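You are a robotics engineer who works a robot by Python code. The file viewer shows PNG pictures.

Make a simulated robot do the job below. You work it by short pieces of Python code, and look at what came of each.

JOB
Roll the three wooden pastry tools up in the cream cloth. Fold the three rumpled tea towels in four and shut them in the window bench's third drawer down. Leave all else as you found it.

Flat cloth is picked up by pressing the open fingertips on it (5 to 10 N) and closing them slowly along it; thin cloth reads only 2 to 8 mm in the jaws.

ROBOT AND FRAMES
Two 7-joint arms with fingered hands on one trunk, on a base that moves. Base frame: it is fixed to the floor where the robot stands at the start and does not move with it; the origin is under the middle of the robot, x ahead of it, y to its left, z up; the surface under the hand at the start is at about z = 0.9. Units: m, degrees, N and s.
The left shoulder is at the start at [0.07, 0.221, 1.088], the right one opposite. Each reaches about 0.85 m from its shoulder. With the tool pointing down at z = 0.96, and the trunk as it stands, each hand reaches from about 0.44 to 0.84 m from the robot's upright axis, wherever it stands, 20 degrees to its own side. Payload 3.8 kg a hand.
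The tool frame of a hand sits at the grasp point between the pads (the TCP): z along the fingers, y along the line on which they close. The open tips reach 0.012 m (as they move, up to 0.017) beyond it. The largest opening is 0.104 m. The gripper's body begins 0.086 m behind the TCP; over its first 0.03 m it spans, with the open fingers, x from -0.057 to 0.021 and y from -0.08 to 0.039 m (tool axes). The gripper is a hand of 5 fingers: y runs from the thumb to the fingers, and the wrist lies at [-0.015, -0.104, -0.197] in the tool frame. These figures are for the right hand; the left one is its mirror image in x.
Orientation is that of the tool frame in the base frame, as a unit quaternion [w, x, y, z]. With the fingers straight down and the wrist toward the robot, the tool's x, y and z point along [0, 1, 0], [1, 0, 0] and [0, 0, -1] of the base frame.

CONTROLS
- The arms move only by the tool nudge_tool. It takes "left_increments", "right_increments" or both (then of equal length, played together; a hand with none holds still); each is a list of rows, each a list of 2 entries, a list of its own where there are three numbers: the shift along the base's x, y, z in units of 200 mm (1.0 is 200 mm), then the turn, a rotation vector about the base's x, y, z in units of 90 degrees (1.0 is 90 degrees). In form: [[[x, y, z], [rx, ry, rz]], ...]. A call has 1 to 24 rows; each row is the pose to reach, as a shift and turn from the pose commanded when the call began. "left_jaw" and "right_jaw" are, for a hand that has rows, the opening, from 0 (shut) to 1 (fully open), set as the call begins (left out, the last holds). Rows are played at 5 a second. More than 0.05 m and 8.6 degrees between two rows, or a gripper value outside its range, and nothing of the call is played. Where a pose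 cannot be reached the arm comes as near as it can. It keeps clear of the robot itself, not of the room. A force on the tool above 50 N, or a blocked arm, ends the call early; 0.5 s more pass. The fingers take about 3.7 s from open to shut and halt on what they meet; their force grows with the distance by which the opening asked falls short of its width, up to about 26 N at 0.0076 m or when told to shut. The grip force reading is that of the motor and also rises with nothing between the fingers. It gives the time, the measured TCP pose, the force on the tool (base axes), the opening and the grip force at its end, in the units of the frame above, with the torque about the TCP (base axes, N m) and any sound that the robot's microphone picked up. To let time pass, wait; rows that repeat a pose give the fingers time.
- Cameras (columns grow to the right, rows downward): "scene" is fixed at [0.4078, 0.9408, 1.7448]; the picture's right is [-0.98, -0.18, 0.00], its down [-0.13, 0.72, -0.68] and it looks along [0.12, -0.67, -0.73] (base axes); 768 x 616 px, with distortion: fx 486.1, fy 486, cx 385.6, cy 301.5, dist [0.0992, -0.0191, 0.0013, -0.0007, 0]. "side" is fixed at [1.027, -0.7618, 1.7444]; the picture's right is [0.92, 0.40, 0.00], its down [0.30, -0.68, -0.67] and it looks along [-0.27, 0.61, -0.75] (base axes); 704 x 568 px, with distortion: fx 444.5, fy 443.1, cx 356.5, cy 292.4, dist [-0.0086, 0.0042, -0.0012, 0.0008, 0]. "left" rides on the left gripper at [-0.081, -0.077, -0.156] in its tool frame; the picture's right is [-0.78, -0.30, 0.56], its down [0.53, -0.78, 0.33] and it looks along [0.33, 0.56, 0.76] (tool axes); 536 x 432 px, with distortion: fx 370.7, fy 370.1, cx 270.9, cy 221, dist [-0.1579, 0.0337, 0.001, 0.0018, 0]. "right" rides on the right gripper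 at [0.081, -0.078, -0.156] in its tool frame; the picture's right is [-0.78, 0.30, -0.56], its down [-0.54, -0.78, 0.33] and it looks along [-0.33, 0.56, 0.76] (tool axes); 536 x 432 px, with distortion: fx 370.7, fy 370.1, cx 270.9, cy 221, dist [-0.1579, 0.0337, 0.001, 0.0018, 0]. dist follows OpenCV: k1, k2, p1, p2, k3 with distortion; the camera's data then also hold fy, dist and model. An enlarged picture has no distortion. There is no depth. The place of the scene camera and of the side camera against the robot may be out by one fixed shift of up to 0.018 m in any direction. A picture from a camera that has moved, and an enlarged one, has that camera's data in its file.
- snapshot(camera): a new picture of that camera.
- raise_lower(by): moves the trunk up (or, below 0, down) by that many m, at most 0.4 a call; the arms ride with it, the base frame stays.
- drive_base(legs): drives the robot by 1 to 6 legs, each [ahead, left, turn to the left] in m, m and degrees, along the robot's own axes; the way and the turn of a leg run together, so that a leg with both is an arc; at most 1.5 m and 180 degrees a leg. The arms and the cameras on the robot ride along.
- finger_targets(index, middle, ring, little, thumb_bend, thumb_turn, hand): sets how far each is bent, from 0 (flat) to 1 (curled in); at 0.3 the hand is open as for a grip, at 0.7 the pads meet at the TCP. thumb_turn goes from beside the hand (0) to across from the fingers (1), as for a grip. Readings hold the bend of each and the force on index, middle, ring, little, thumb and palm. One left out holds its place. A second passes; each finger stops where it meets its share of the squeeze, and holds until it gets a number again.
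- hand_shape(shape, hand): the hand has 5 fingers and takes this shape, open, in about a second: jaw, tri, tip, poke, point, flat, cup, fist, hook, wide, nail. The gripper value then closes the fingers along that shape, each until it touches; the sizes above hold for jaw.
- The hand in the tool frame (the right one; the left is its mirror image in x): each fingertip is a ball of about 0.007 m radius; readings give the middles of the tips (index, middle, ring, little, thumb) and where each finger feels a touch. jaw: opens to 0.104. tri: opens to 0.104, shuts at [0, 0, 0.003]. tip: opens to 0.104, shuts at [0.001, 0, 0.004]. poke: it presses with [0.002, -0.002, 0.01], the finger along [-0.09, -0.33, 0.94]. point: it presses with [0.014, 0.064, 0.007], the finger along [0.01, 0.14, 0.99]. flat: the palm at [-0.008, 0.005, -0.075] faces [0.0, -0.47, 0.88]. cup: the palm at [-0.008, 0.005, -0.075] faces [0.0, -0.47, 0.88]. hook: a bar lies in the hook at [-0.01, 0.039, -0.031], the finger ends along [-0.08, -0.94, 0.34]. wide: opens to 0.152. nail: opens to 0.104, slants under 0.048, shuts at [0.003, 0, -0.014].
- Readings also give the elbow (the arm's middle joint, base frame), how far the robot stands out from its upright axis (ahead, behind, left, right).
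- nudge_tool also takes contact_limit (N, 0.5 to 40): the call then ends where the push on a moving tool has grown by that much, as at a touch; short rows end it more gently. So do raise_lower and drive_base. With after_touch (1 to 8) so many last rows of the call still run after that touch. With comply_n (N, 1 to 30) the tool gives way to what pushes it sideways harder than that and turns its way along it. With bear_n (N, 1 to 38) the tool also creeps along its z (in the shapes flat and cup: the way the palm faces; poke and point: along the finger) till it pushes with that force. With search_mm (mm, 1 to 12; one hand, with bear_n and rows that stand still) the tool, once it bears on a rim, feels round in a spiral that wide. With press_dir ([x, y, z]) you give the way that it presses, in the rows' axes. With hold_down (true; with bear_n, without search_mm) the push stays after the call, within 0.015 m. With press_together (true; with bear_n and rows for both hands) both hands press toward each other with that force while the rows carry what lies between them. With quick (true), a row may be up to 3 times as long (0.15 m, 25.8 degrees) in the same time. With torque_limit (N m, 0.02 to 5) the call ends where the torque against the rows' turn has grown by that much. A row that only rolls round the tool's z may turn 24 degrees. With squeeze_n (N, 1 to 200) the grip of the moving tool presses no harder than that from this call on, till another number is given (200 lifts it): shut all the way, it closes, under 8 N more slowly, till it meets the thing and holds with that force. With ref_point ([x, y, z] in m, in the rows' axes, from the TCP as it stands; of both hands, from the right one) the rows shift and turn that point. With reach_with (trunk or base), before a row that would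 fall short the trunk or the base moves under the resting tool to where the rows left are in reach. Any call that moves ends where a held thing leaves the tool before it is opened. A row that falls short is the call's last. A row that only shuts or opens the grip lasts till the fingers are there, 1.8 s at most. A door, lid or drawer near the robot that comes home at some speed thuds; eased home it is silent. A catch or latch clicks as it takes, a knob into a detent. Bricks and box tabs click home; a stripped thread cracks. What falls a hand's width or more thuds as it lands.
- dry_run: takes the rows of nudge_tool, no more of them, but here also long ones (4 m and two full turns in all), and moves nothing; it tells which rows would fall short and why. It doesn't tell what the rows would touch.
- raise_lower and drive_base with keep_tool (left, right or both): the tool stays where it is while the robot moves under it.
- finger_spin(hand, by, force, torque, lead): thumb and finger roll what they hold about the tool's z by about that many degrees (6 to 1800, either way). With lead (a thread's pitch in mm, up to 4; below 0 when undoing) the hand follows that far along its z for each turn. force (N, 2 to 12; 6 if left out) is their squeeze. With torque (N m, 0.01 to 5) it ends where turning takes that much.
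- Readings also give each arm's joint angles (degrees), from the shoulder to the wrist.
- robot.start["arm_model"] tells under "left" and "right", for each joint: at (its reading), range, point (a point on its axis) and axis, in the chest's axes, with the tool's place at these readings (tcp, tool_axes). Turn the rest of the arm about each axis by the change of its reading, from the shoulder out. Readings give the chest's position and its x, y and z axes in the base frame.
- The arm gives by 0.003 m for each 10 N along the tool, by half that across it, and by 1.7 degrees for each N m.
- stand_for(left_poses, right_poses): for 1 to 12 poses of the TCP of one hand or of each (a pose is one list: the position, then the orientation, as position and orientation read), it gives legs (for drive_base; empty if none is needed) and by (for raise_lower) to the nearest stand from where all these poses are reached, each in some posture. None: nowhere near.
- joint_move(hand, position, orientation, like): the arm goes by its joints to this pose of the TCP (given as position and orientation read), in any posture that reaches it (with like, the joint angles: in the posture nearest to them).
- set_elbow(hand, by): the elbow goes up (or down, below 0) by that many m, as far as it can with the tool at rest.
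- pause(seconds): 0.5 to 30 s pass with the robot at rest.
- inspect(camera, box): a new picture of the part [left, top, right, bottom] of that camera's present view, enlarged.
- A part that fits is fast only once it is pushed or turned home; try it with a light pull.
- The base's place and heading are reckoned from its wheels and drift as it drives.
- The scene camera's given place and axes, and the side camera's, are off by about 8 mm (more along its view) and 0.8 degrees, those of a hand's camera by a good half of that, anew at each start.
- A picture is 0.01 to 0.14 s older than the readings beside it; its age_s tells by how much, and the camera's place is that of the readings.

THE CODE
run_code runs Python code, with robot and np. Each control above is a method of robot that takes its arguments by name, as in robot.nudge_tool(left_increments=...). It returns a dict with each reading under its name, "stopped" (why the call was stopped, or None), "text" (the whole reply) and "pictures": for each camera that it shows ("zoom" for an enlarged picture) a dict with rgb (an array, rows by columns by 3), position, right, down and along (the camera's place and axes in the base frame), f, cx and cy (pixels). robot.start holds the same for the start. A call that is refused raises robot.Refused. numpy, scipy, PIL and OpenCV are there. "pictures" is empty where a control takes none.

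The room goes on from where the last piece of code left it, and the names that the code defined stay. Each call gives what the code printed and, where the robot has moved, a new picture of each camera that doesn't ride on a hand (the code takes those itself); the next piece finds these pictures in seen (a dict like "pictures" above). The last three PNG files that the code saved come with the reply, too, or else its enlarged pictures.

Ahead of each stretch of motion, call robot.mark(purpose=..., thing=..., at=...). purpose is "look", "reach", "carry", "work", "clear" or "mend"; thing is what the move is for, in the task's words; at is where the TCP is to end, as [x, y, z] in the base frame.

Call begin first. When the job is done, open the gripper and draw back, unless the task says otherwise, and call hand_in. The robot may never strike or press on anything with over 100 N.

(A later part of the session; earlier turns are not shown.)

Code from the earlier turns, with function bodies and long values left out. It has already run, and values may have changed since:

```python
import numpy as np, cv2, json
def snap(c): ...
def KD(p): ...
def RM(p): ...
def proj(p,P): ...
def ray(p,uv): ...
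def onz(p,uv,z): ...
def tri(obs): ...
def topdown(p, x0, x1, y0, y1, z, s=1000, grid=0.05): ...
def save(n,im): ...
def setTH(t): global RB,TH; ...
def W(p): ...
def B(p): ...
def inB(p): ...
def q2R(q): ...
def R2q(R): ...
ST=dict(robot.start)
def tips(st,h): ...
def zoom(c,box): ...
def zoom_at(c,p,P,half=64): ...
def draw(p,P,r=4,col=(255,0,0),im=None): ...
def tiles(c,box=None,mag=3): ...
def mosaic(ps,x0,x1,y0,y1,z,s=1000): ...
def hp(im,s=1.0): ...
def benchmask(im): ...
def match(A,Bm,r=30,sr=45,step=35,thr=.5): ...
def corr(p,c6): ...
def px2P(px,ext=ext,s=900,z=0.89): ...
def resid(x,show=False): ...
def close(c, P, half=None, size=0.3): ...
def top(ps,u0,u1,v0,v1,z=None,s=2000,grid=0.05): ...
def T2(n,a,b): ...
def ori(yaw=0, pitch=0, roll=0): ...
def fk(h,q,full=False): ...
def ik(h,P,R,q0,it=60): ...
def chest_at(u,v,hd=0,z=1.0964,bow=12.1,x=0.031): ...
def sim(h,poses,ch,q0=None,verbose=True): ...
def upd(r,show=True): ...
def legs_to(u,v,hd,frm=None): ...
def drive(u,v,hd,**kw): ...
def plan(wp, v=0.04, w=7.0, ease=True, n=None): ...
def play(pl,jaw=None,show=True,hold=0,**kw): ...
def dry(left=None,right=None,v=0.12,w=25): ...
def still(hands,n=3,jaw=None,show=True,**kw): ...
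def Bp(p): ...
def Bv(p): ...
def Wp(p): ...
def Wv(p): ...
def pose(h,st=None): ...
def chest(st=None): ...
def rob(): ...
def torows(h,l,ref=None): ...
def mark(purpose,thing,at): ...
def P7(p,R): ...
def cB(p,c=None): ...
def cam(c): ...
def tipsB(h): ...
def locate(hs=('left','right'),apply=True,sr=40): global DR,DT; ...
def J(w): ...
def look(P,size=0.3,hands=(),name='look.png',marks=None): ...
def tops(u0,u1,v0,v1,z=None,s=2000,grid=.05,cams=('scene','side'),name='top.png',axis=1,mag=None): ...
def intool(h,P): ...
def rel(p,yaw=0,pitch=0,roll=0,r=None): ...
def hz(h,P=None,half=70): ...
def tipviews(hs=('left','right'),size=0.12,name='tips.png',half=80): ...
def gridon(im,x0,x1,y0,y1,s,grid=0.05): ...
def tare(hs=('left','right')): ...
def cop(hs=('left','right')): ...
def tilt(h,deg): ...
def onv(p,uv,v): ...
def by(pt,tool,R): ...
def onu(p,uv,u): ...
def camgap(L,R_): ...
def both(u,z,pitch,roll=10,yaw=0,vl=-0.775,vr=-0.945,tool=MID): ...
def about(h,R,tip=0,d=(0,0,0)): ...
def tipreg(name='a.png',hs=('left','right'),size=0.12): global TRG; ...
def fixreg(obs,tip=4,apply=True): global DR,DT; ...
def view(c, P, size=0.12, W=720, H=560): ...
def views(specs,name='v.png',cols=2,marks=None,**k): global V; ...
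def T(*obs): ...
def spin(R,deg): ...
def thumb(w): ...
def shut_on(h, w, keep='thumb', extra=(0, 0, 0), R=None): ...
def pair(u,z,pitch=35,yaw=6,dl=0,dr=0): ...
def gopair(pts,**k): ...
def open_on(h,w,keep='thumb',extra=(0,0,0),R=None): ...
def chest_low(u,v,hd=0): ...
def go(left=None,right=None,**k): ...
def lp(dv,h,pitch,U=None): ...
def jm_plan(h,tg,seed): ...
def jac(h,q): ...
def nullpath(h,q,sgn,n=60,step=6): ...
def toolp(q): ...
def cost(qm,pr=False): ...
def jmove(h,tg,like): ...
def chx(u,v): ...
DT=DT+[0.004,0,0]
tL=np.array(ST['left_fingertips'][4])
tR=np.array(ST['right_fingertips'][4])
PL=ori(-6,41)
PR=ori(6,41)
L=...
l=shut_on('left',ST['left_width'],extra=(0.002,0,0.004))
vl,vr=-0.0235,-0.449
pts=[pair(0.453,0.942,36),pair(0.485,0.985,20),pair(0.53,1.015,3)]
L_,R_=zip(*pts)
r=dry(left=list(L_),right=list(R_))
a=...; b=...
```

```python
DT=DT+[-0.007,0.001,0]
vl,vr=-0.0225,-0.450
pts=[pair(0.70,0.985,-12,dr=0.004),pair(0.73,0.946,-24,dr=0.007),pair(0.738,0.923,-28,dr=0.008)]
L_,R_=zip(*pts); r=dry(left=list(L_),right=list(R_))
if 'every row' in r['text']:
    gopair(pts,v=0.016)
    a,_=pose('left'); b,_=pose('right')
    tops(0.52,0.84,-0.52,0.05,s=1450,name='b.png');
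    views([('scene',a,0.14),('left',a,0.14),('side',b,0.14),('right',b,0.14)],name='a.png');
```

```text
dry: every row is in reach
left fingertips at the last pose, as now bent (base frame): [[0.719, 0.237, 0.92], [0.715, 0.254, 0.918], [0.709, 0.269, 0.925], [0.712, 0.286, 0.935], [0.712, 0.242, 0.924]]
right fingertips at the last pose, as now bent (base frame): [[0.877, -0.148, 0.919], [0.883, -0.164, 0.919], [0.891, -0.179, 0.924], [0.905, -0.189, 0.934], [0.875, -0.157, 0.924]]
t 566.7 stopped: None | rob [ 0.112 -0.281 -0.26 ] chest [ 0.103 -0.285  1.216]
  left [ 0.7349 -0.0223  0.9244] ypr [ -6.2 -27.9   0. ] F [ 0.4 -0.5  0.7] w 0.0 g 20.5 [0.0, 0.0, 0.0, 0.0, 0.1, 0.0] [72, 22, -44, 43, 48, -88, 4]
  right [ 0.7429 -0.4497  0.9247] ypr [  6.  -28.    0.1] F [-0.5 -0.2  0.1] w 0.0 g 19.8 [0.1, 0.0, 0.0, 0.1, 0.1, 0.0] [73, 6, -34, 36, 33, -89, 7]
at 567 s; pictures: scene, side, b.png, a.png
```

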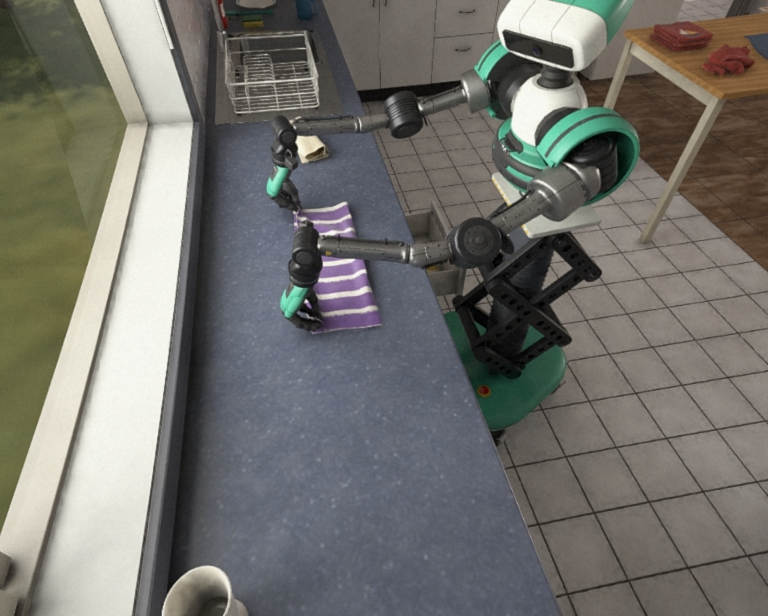

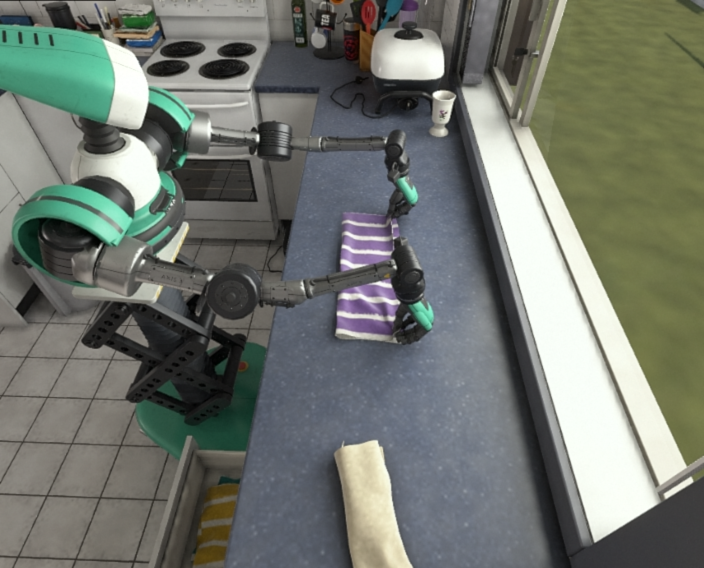

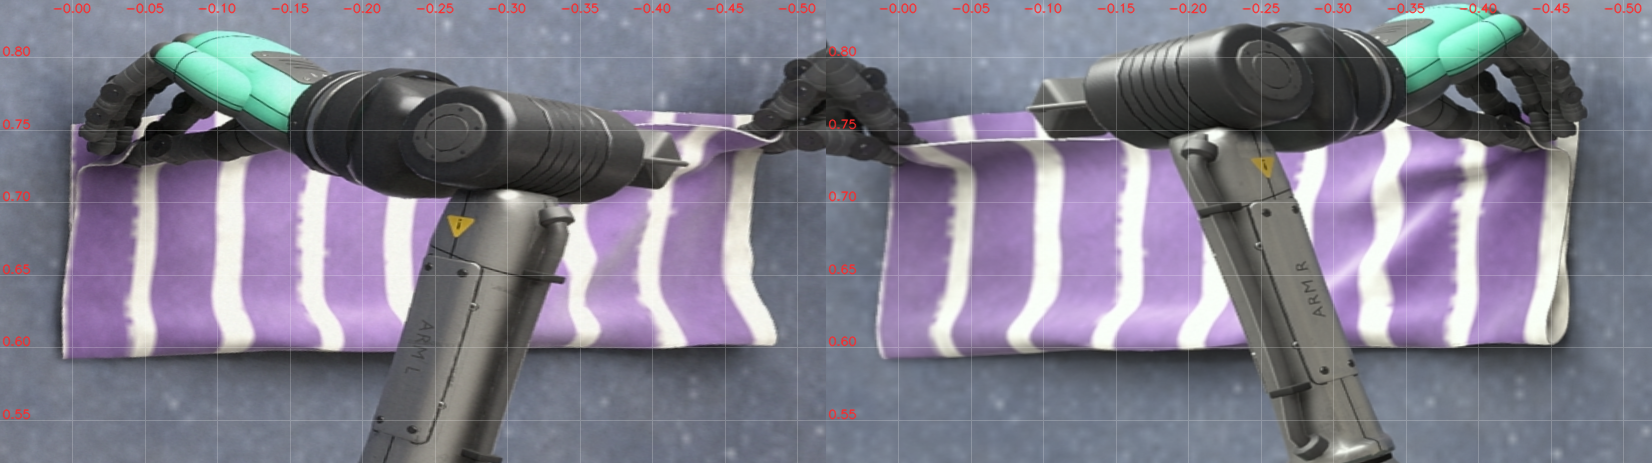

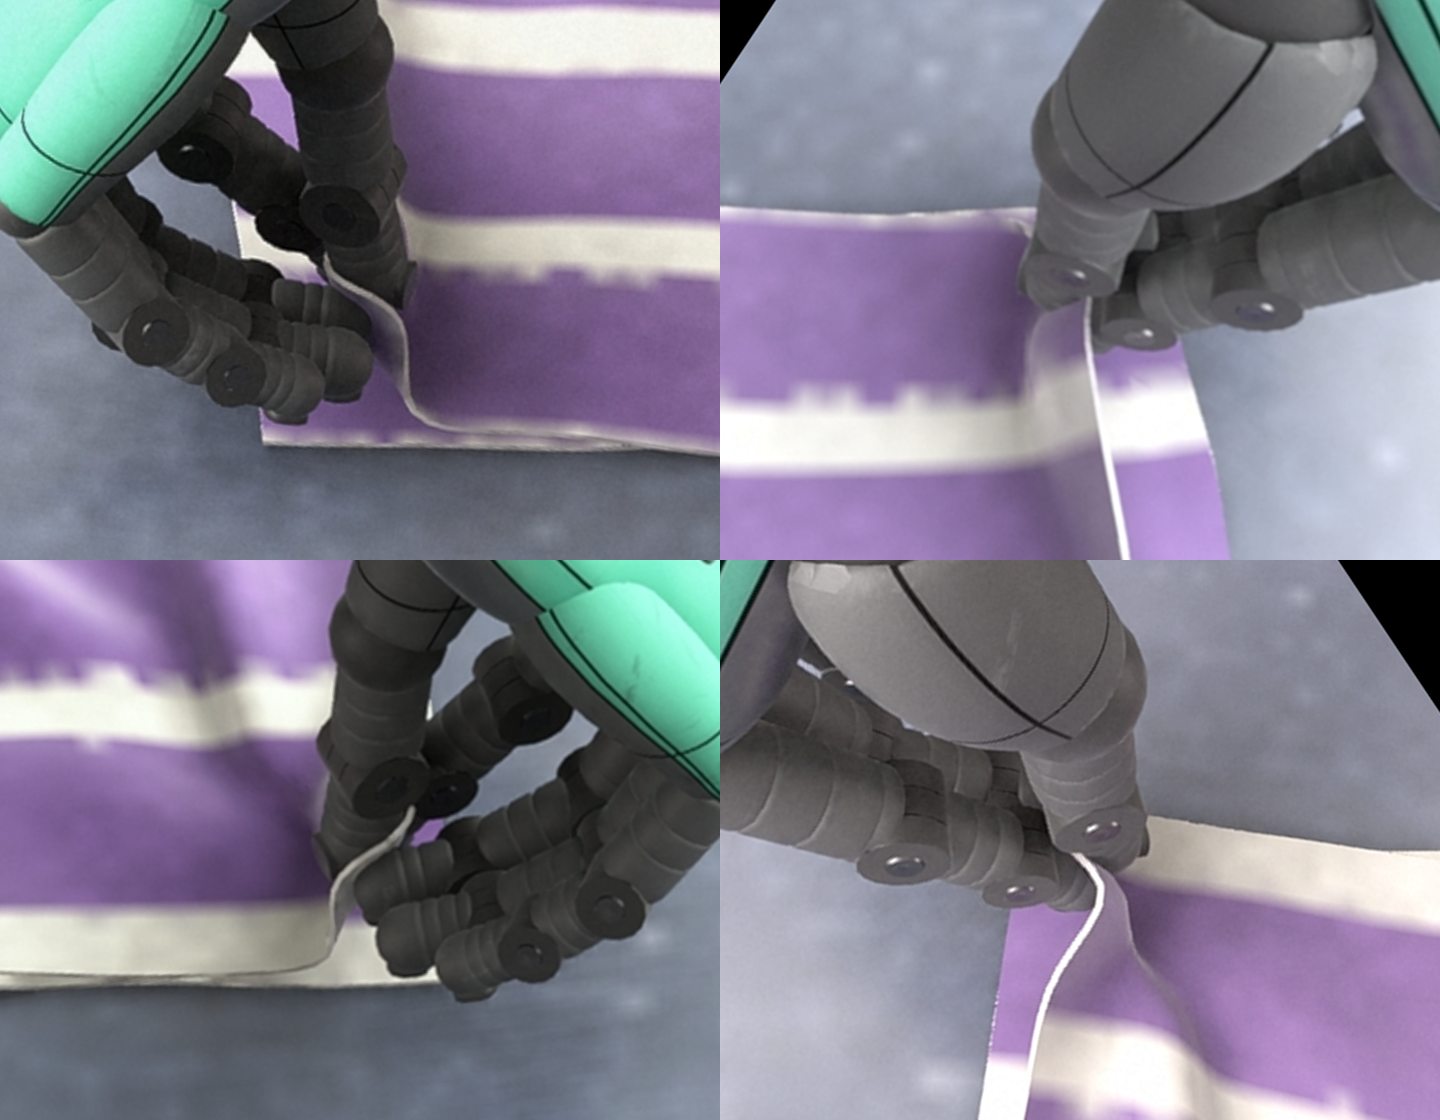

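```python
l=open_on('left',0.022,'fingers'); r=open_on('right',0.022,'fingers')
mark('clear','purple tea towel',(0.76,-0.02,0.99))
go(left=[l],right=[r],jaw={'left':J(0.022),'right':J(0.022)},n=4,ease=False,hold=1)
vl,vr=-0.02,-0.453
pts=[pair(0.753,0.928,-17,dr=0.007),pair(0.777,0.927,-8,dr=0.007),pair(0.778,0.96,-4,dr=0.005),pair(0.74,1.0,0)]
L_,R_=zip(*pts); r=dry(left=list(L_),right=list(R_))
if 'every row' in r['text']:
    gopair(pts,v=0.016)
    tops(0.52,0.84,-0.52,0.05,s=1450,name='b.png');
    views([('scene',(0.70,-0.04,0.91),0.24),('left',(0.72,-0.05,0.91),0.2),('side',(0.70,-0.43,0.91),0.24),('right',(0.72,-0.42,0.91),0.2)],name='a.png');
```

```text
t 568.1 stopped: None | rob [ 0.112 -0.281 -0.26 ] chest [ 0.103 -0.284  1.216]
  left [ 0.7243 -0.0212  0.9302] ypr [ -6.2 -27.9   0.2] F [ 0.7 -0.3  0.1] w 0.0211 g 0.1 [0.0, 0.0, 0.0, 0.0, 0.1, 0.0] [70, 25, -43, 50, 48, -90, 6]
  right [ 0.7327 -0.4506  0.9299] ypr [  5.8 -27.9   0.1] F [-0.7 -0.2 -0.1] w 0.0231 g 0.2 [0.0, 0.1, 0.1, 0.0, 0.0, 0.0] [70, 9, -34, 44, 33, -92, 10]
dry: every row is in reach
left fingertips at the last pose, as now bent (base frame): [[0.74, 0.245, 0.996], [0.735, 0.262, 0.996], [0.732, 0.278, 1.0], [0.729, 0.292, 1.012], [0.702, 0.241, 0.997]]
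right fingertips at the last pose, as now bent (base frame): [[0.89, -0.145, 0.996], [0.899, -0.16, 0.996], [0.906, -0.175, 0.999], [0.914, -0.187, 1.012], [0.86, -0.167, 0.997]]
t 571.1 stopped: None | rob [ 0.112 -0.281 -0.26 ] chest [ 0.103 -0.284  1.216]
  left [ 0.7405 -0.0199  0.9998] ypr [-5.9 -0.1 -0.4] F [ 0.1 -0.4  0.1] w 0.0211 g 0.1 [0.0, 0.1, 0.0, 0.0, 0.0, 0.0] [57, 41, -36, 84, 47, -76, 18]
  right [ 0.7397 -0.4533  0.9996] ypr [ 5.8 -0.1 -0.5] F [-0.1  0.1 -0.4] w 0.0229 g 0.1 [0.0, 0.0, 0.1, 0.1, 0.1, 0.0] [55, 22, -30, 85, 29, -85, 20]
at 571 s; pictures: scene, side, b.png, a.png
```

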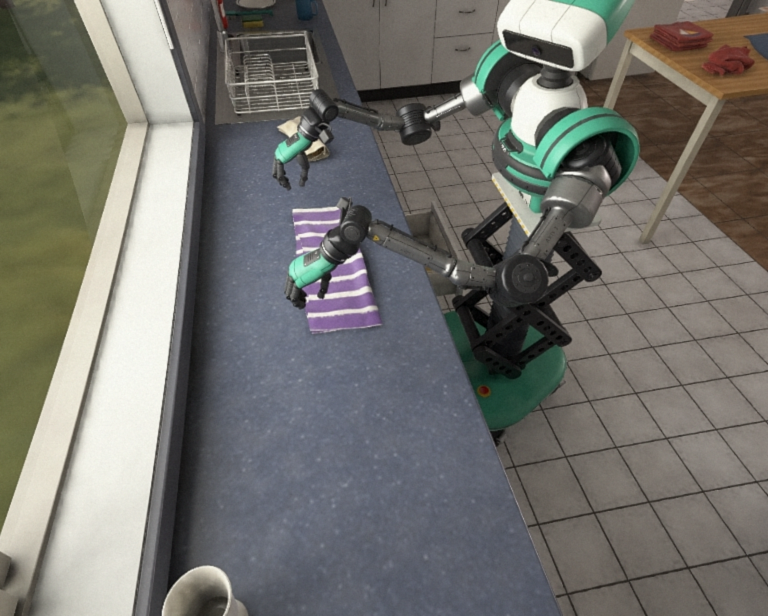

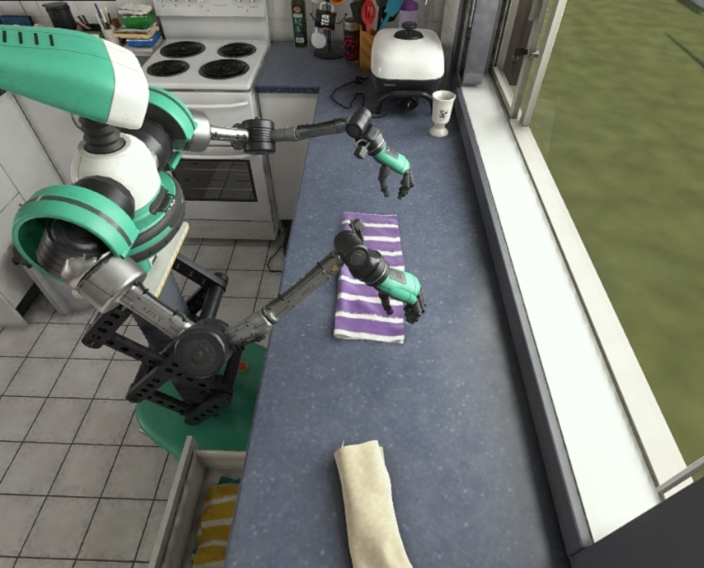

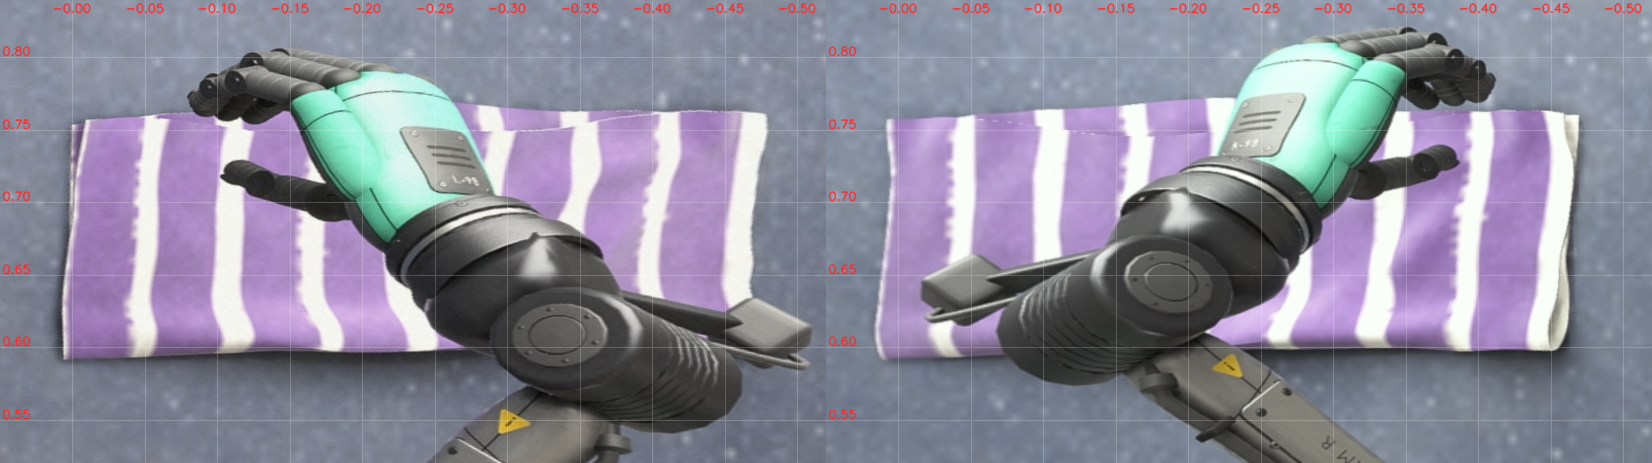

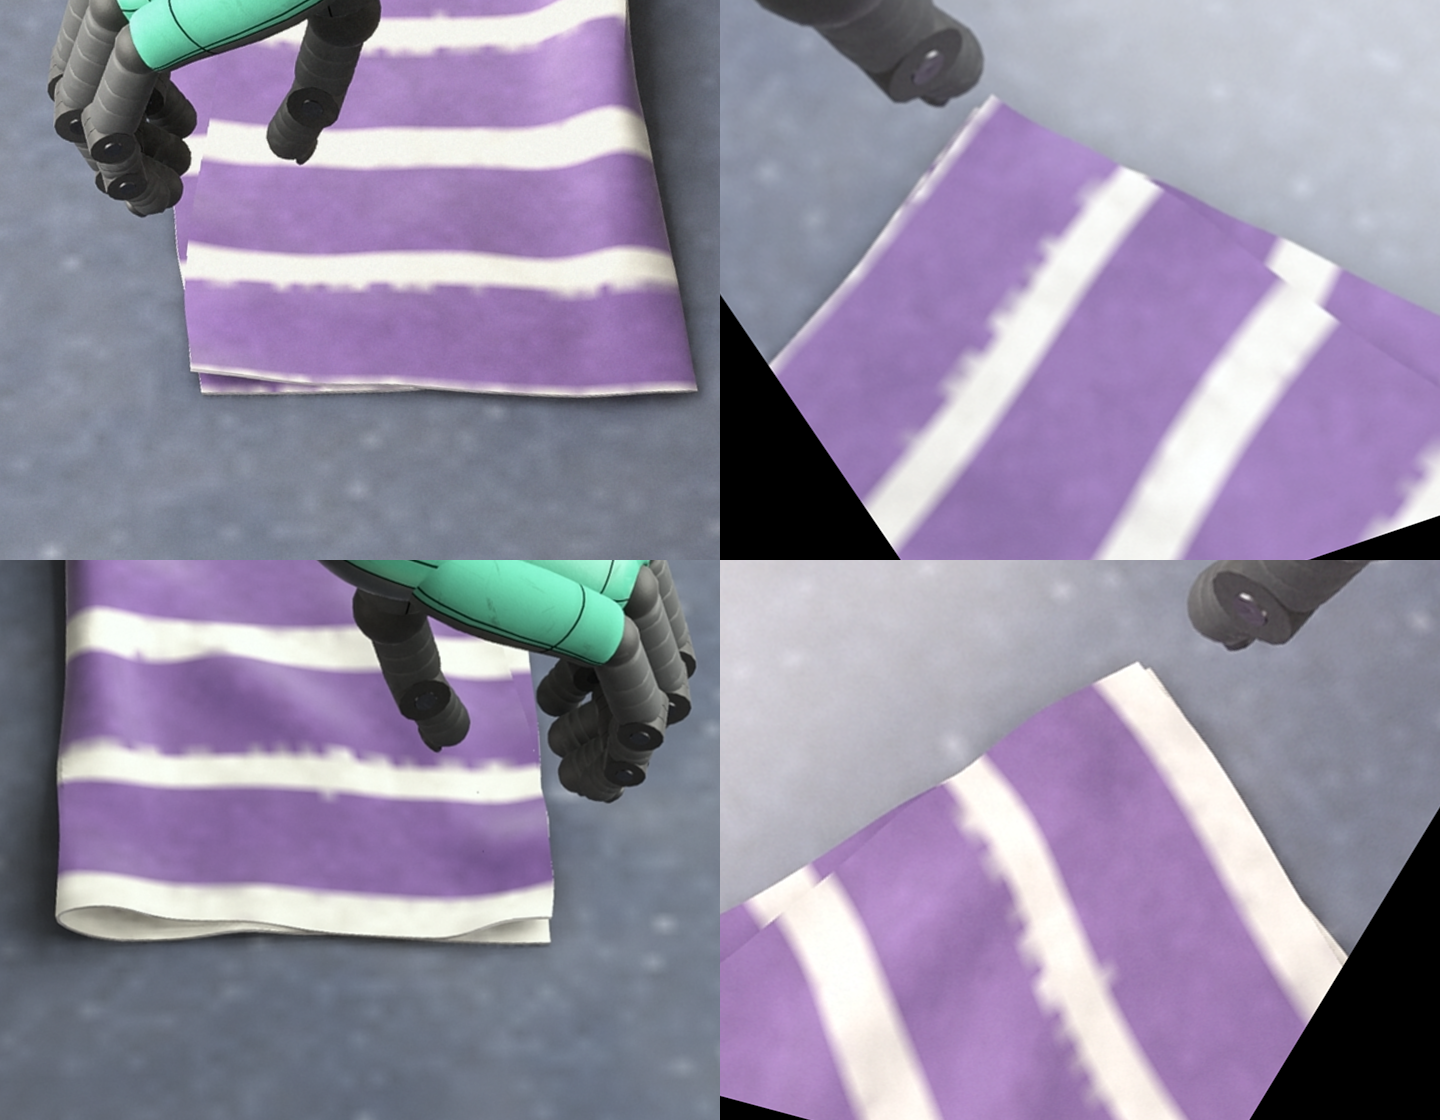

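```python
C=np.array([0.671,-0.232]); Rp=ori(-90,1.2)
L=[([0.715,-0.10,0.995],ori(-35,0)),([0.68,-0.20,0.975],ori(-75,1)),([C[0],C[1],0.945],Rp),([C[0],C[1],0.924],Rp)]
R_=[([0.735,-0.52,1.015],ori(8,10)),([0.73,-0.57,1.02],ori(10,22))]
o=sim('left',L+[([0.67,-0.22,1.14],ori(-90,3))],chest())
r=dry(left=L+[([0.67,-0.22,1.14],ori(-90,3))]); r2=dry(right=R_)
if 'every row' in r['text'] and 'every row' in r2['text']:
    mark('reach','purple tea towel',(C[0],C[1],0.914))
    go(left=L,right=R_,jaw={'left':J(0.08)},v=0.025)
    go(left=[([C[0],C[1],0.906],Rp)],v=0.004,ease=False,contact_limit=4)
    still(['left'],n=3,bear_n=7,press_dir=[0,0,-1])
    print(tipsB('left').round(4))
    views([('scene',(C[0],C[1],0.91),0.22),('side',(C[0],C[1],0.91),0.22)],name='a.png');
```

```text
left [ 0.715 -0.1    0.995] [ 57.  37. -38.  86.  61. -75.  -6.] err 0.000 worst 0.000 elbow [0.35 0.1  1.09]
left [ 0.68  -0.2    0.975] [ 61.  27. -42.  76.  77. -81. -42.] err 0.000 worst 0.000 elbow [0.38 0.05 1.08]
left [ 0.671 -0.232  0.945] [ 62.  20. -45.  67.  81. -84. -58.] err 0.000 worst 0.000 elbow [0.39 0.02 1.08]
left [ 0.671 -0.232  0.924] [ 61.  20. -45.  66.  81. -82. -60.] err 0.000 worst 0.000 elbow [0.39 0.01 1.07]
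left [ 0.67 -0.22  1.14] [ 83.  21. -45.  65.  93. -96. -48.] err 0.000 worst 0.000 elbow [0.42 0.02 1.18]
dry: every row is in reach
left fingertips at the last pose, as now bent (base frame): [[0.728, 0.015, 1.137], [0.744, 0.021, 1.137], [0.76, 0.027, 1.141], [0.773, 0.031, 1.154], [0.72, 0.052, 1.136]]
dry: every row is in reach
right fingertips at the last pose, as now bent (base frame): [[0.922, -0.256, 1.024], [0.932, -0.27, 1.024], [0.939, -0.286, 1.026], [0.944, -0.3, 1.039], [0.896, -0.279, 1.011]]
t 574.8 stopped: None | rob [ 0.112 -0.281 -0.26 ] chest [ 0.103 -0.285  1.216]
  left [ 0.6709 -0.2321  0.9245] ypr [-90.2   1.4  -0.1] F [ 0.3 -0.6  0.2] w 0.0831 g 0.0 [0.0, 0.0, 0.0, 0.0, 0.0, 0.0] [60, 19, -44, 65, 80, -83, -61]
  right [ 0.7304 -0.5703  1.0206] ypr [10.1 22.1  0.1] F [1.1 1.4 0.2] w 0.0229 g 0.1 [0.0, 0.1, 0.0, 0.0, 0.0, 0.1] [33, 40, -12, 101, 40, -60, 9]
t 576.4 stopped: stopped in row 5 (left hand): the force on the tool changed by as much as was asked; the commanded pose now lies on the row's line, as far along as the tool got | rob [ 0.112 -0.281 -0.26 ] chest [ 0.102 -0.284  1.216]
  left [ 0.671  -0.2316  0.9142] ypr [-90.3   1.1   0.2] F [0.5 0.1 2.5] w 0.0705 g 9.6 [0.1, 0.0, 0.0, 0.1, 0.0, 0.0] [60, 19, -44, 65, 79, -82, -61]
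  right [ 0.7302 -0.5697  1.0208] ypr [10.1 22.1  0.1] F [1. 1. 0.] w 0.0229 g 0.0 [0.0, 0.1, 0.0, 0.0, 0.0, 0.1] [33, 40, -12, 101, 40, -60, 9]
t 577.5 stopped: None | rob [ 0.112 -0.281 -0.26 ] chest [ 0.102 -0.284  1.216]
  left [ 0.6709 -0.2324  0.9127] ypr [-89.7   0.9   0.2] F [ 0.1 -0.   6.8] w 0.0484 g 1.1 [0.0, 0.1, 0.0, 0.0, 0.1, 0.0] [59, 19, -44, 65, 79, -82, -61]
  right [ 0.7297 -0.5701  1.0211] ypr [10.1 22.1  0.1] F [ 1.   1.  -0.1] w 0.0229 g 0.0 [0.1, 0.0, 0.1, 0.1, 0.0, 0.0] [33, 40, -12, 101, 40, -60, 9]
[[ 0.6647 -0.2644  0.9095]
 [ 0.6825 -0.2625  0.9098]
 [ 0.6988 -0.2591  0.9128]
 [ 0.7128 -0.2606  0.9246]
 [ 0.6708 -0.2006  0.9104]]
at 578 s; pictures: scene, side, a.png
```

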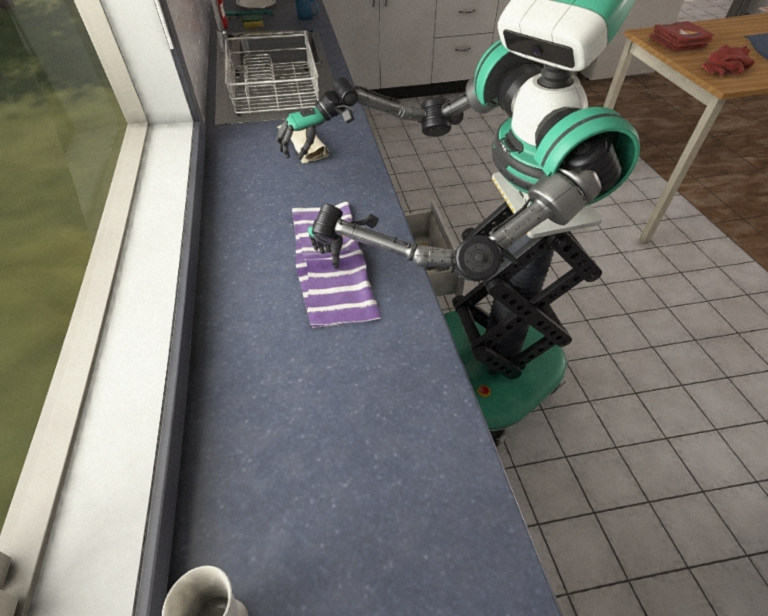

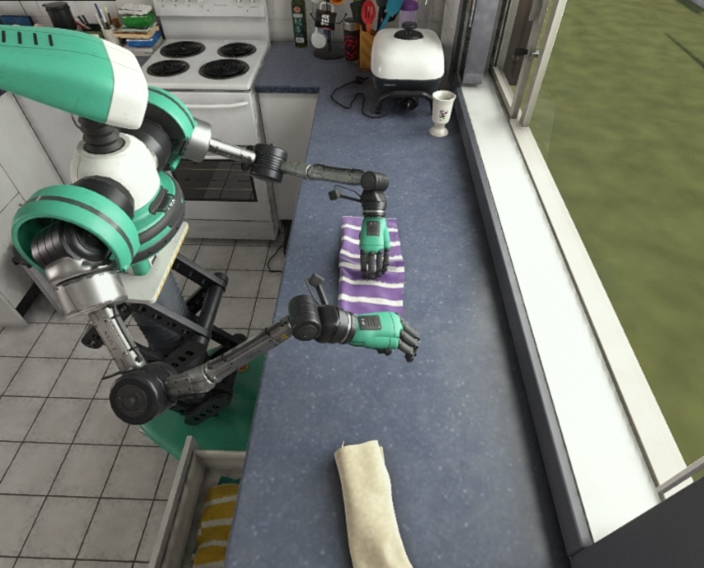

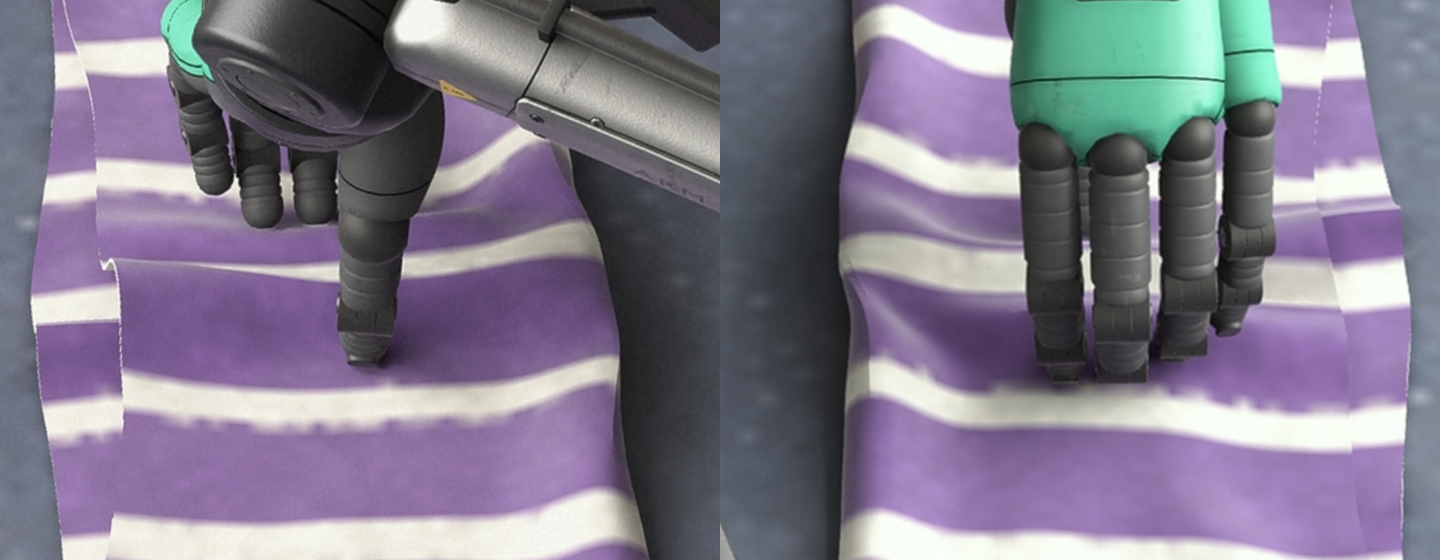

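```python
mark('work','purple tea towel',pose('left')[0])
still(['left'],n=6,jaw={'left':0},bear_n=7,press_dir=[0,0,-1],squeeze_n=24)
if ST['left_width']>0.012: still(['left'],n=3,bear_n=7,press_dir=[0,0,-1])
views([('scene',(C[0],C[1],0.92),0.3),('side',(C[0],C[1],0.92),0.3),('left',(C[0],C[1],0.92),0.2),('scene',(C[0],C[1],0.92),0.14)],name='a.png');
tops(0.52,0.84,-0.52,0.05,s=1450,name='b.png');
```

```text
t 579.4 stopped: None | rob [ 0.112 -0.281 -0.26 ] chest [ 0.102 -0.285  1.216]
  left [ 0.6709 -0.2338  0.912 ] ypr [-89.8   1.4   0.2] F [-0.1 -1.1  8.8] w 0.0123 g 23.9 [0.0, 0.1, 0.0, 0.1, 0.1, 0.0] [59, 19, -44, 65, 79, -82, -61]
  right [ 0.7295 -0.5702  1.0213] ypr [10.1 22.1  0.1] F [1.  0.8 0. ] w 0.0229 g 0.0 [0.0, 0.1, 0.1, 0.0, 0.1, 0.0] [33, 40, -12, 101, 40, -60, 9]
t 580.4 stopped: None | rob [ 0.112 -0.281 -0.26 ] chest [ 0.102 -0.285  1.216]
  left [ 0.6704 -0.2335  0.913 ] ypr [-89.8   1.4   0.2] F [-0.2 -1.1  8.4] w 0.006 g 24.0 [0.0, 0.0, 0.0, 0.1, 0.1, 0.0] [59, 19, -44, 65, 79, -82, -61]
  right [ 0.7297 -0.5703  1.0212] ypr [10.1 22.1  0.1] F [1. 1. 0.] w 0.0229 g 0.0 [0.0, 0.0, 0.0, 0.1, 0.0, 0.0] [33, 40, -12, 101, 40, -60, 9]
at 581 s; pictures: scene, side, a.png, b.png
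```

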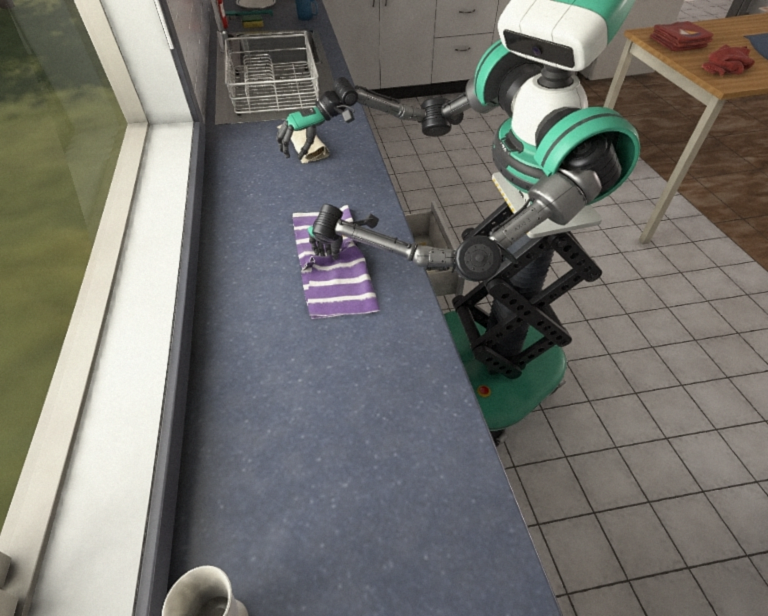

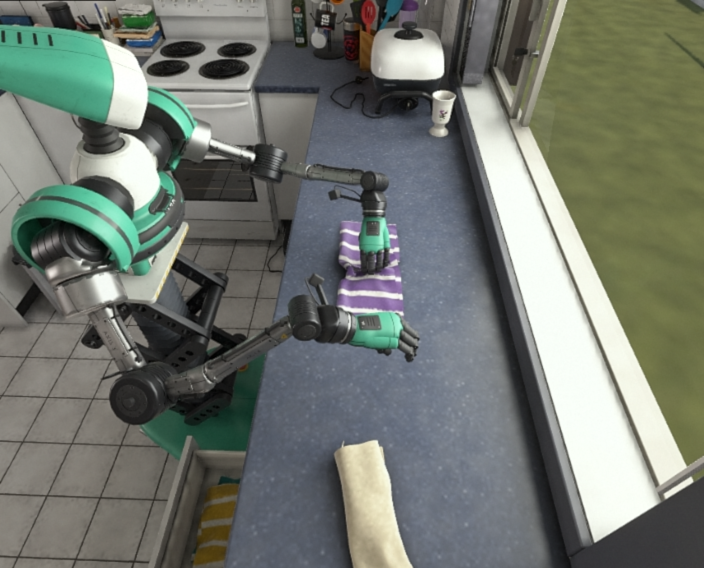

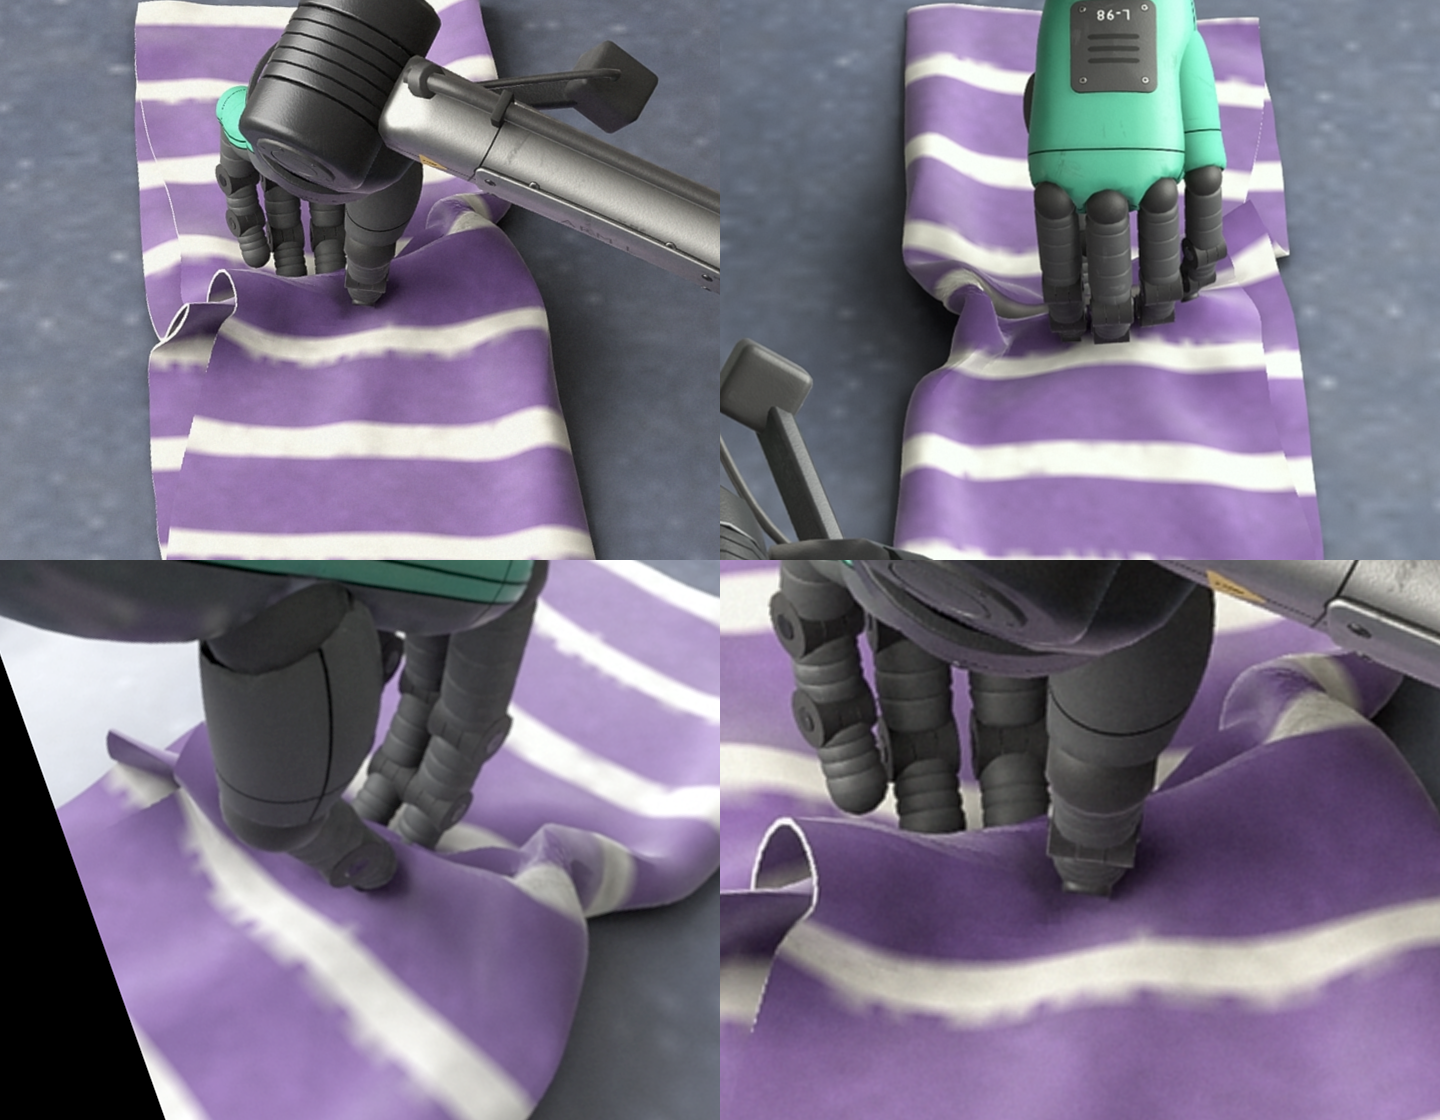

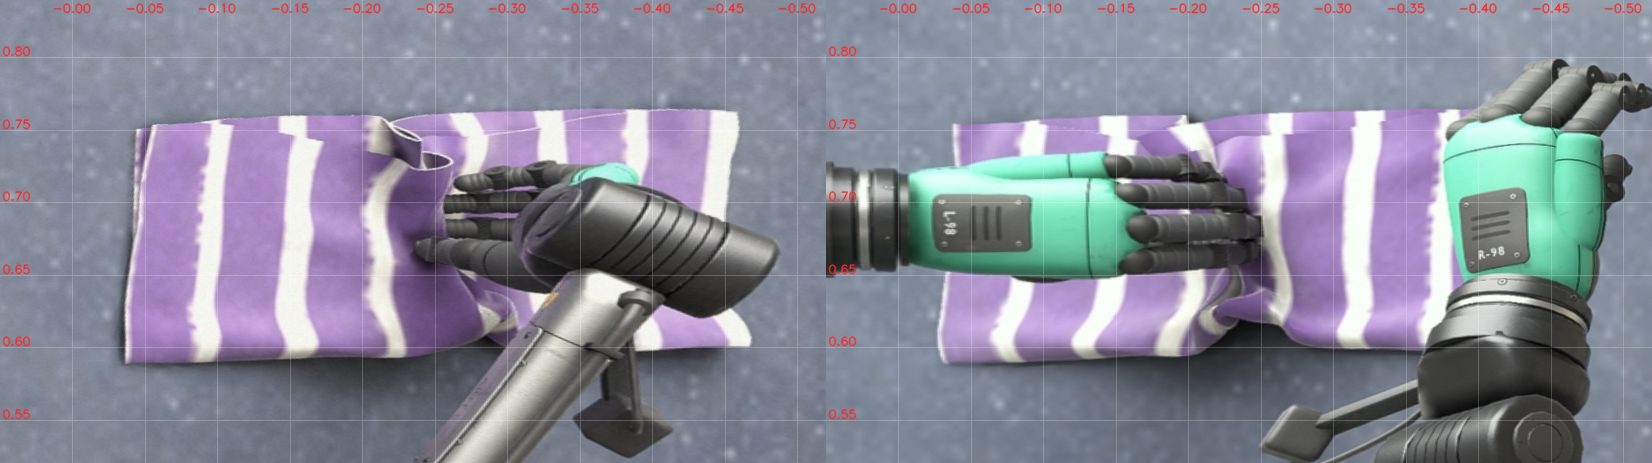

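```python
a,Ra=pose('left')
mark('carry','purple tea towel',(0.66,-0.225,1.14))
go(left=[(a+[0,0,0.008],Rp)],v=0.003,ease=False,hold=1)
L=[(a+[0,0,0.05],Rp),([0.665,-0.228,1.04],Rp),([0.66,-0.222,1.145],ori(-90,3))]
go(left=L,v=0.022)
P=(0.66,-0.222,1.03)
views([('scene',P,0.4),('side',P,0.4),('left',P,0.3),('right',P,0.4)],name='a.png');
```

```text
t 581.7 stopped: None | rob [ 0.112 -0.281 -0.26 ] chest [ 0.103 -0.284  1.216]
  left [ 0.6705 -0.2322  0.917 ] ypr [-89.7   1.1   0.1] F [-0.  -0.6  0.6] w 0.0044 g 23.6 [0.1, 0.1, 0.0, 0.1, 0.1, 0.0] [59, 19, -44, 66, 79, -82, -60]
  right [ 0.7305 -0.5699  1.0209] ypr [10.1 22.1  0.1] F [ 0.9  0.8 -0.1] w 0.0229 g 0.1 [0.0, 0.0, 0.1, 0.1, 0.1, 0.1] [33, 40, -12, 101, 40, -60, 9]
t 584.7 stopped: None | rob [ 0.112 -0.281 -0.26 ] chest [ 0.103 -0.285  1.216]
  left [ 0.6607 -0.222   1.1447] ypr [-90.3   2.7  -0. ] F [ 0.2 -0.4 -0.1] w 0.0044 g 24.1 [0.1, 0.0, 0.1, 0.0, 0.0, 0.0] [79, 18, -36, 68, 86, -101, -46]
  right [ 0.7305 -0.57    1.0206] ypr [10.1 22.1  0.1] F [1. 1. 0.] w 0.0229 g 0.0 [0.0, 0.1, 0.0, 0.0, 0.1, 0.0] [33, 40, -12, 101, 40, -60, 9]
at 586 s; pictures: scene, side, a.png
```

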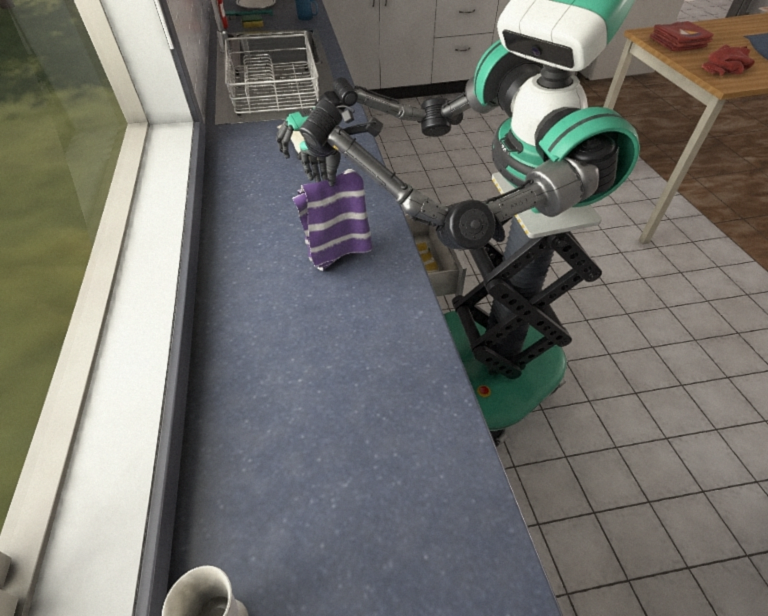

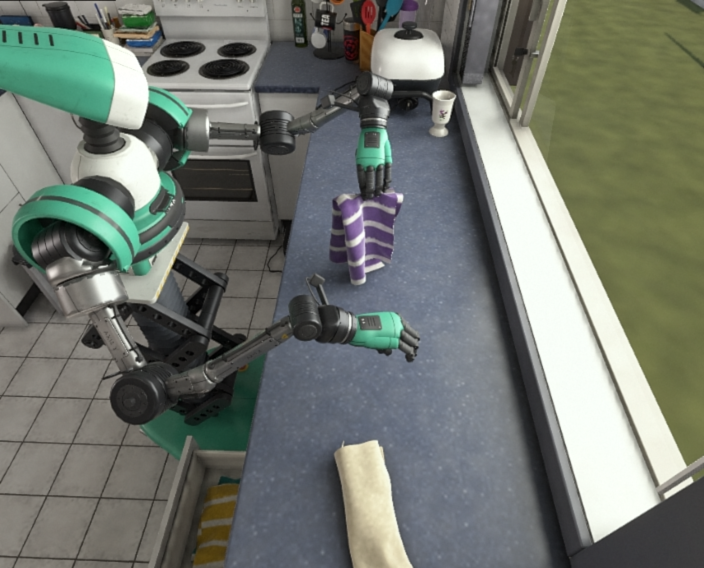

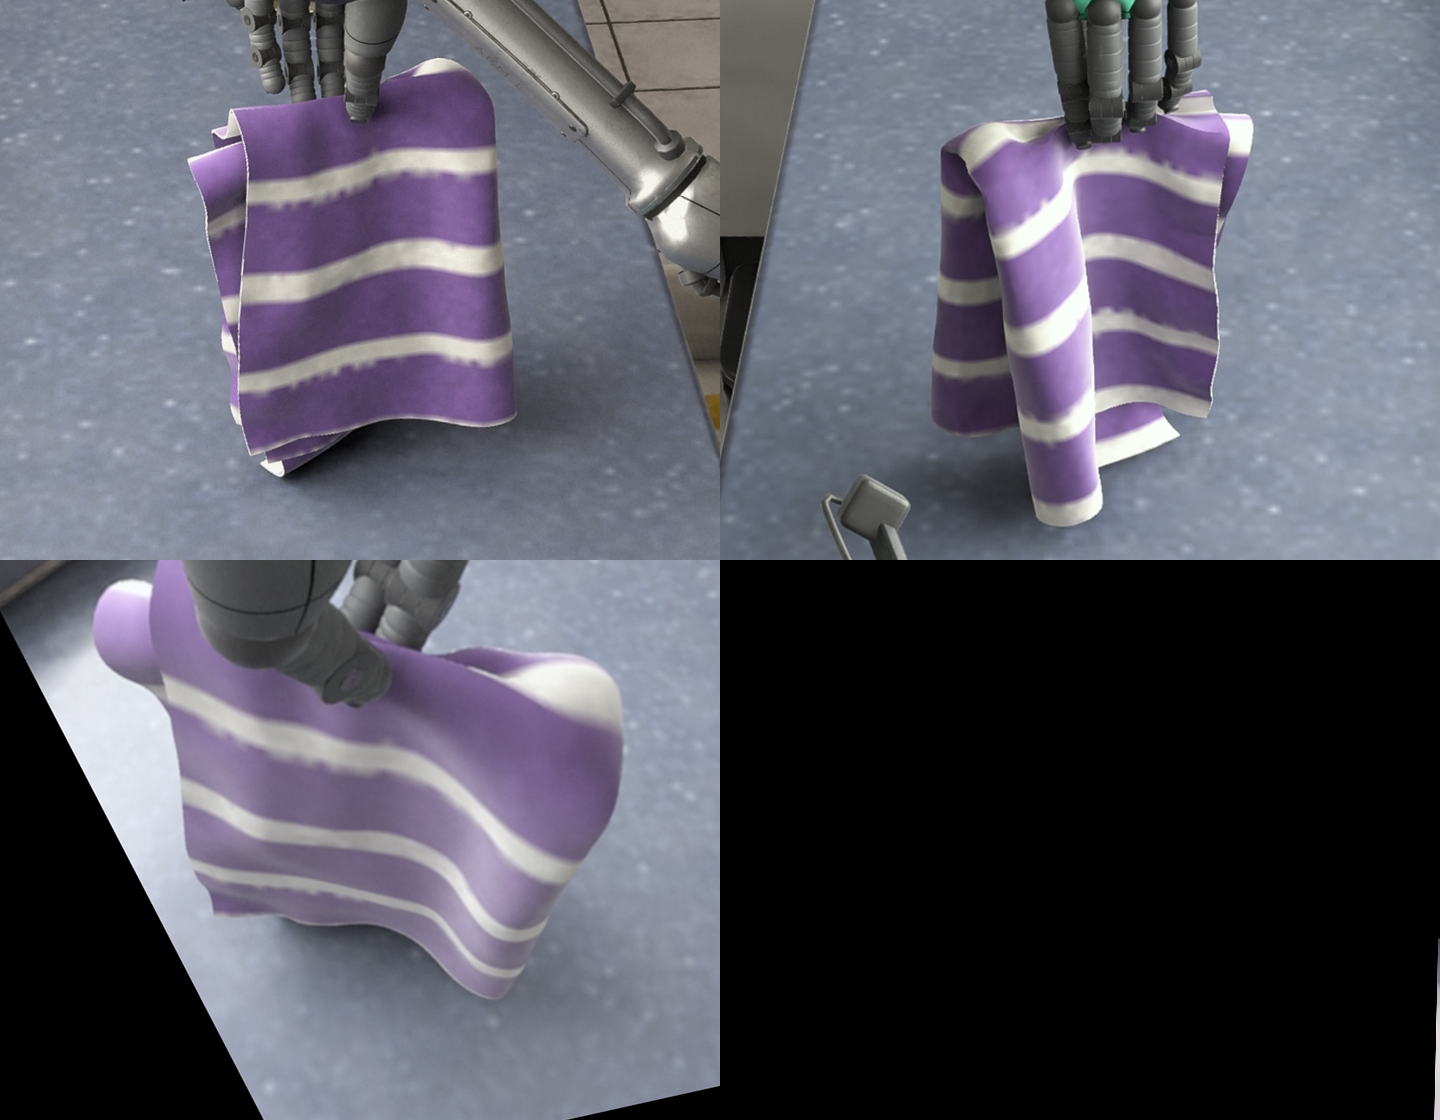

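```python
P=(0.69,-0.23,0.945)
views([('scene',P,0.2),('side',P,0.2),('scene',(0.68,-0.225,1.13),0.2),('side',(0.68,-0.225,1.13),0.2)],name='a.png');
```

```text
at 588 s; pictures: a.png
```

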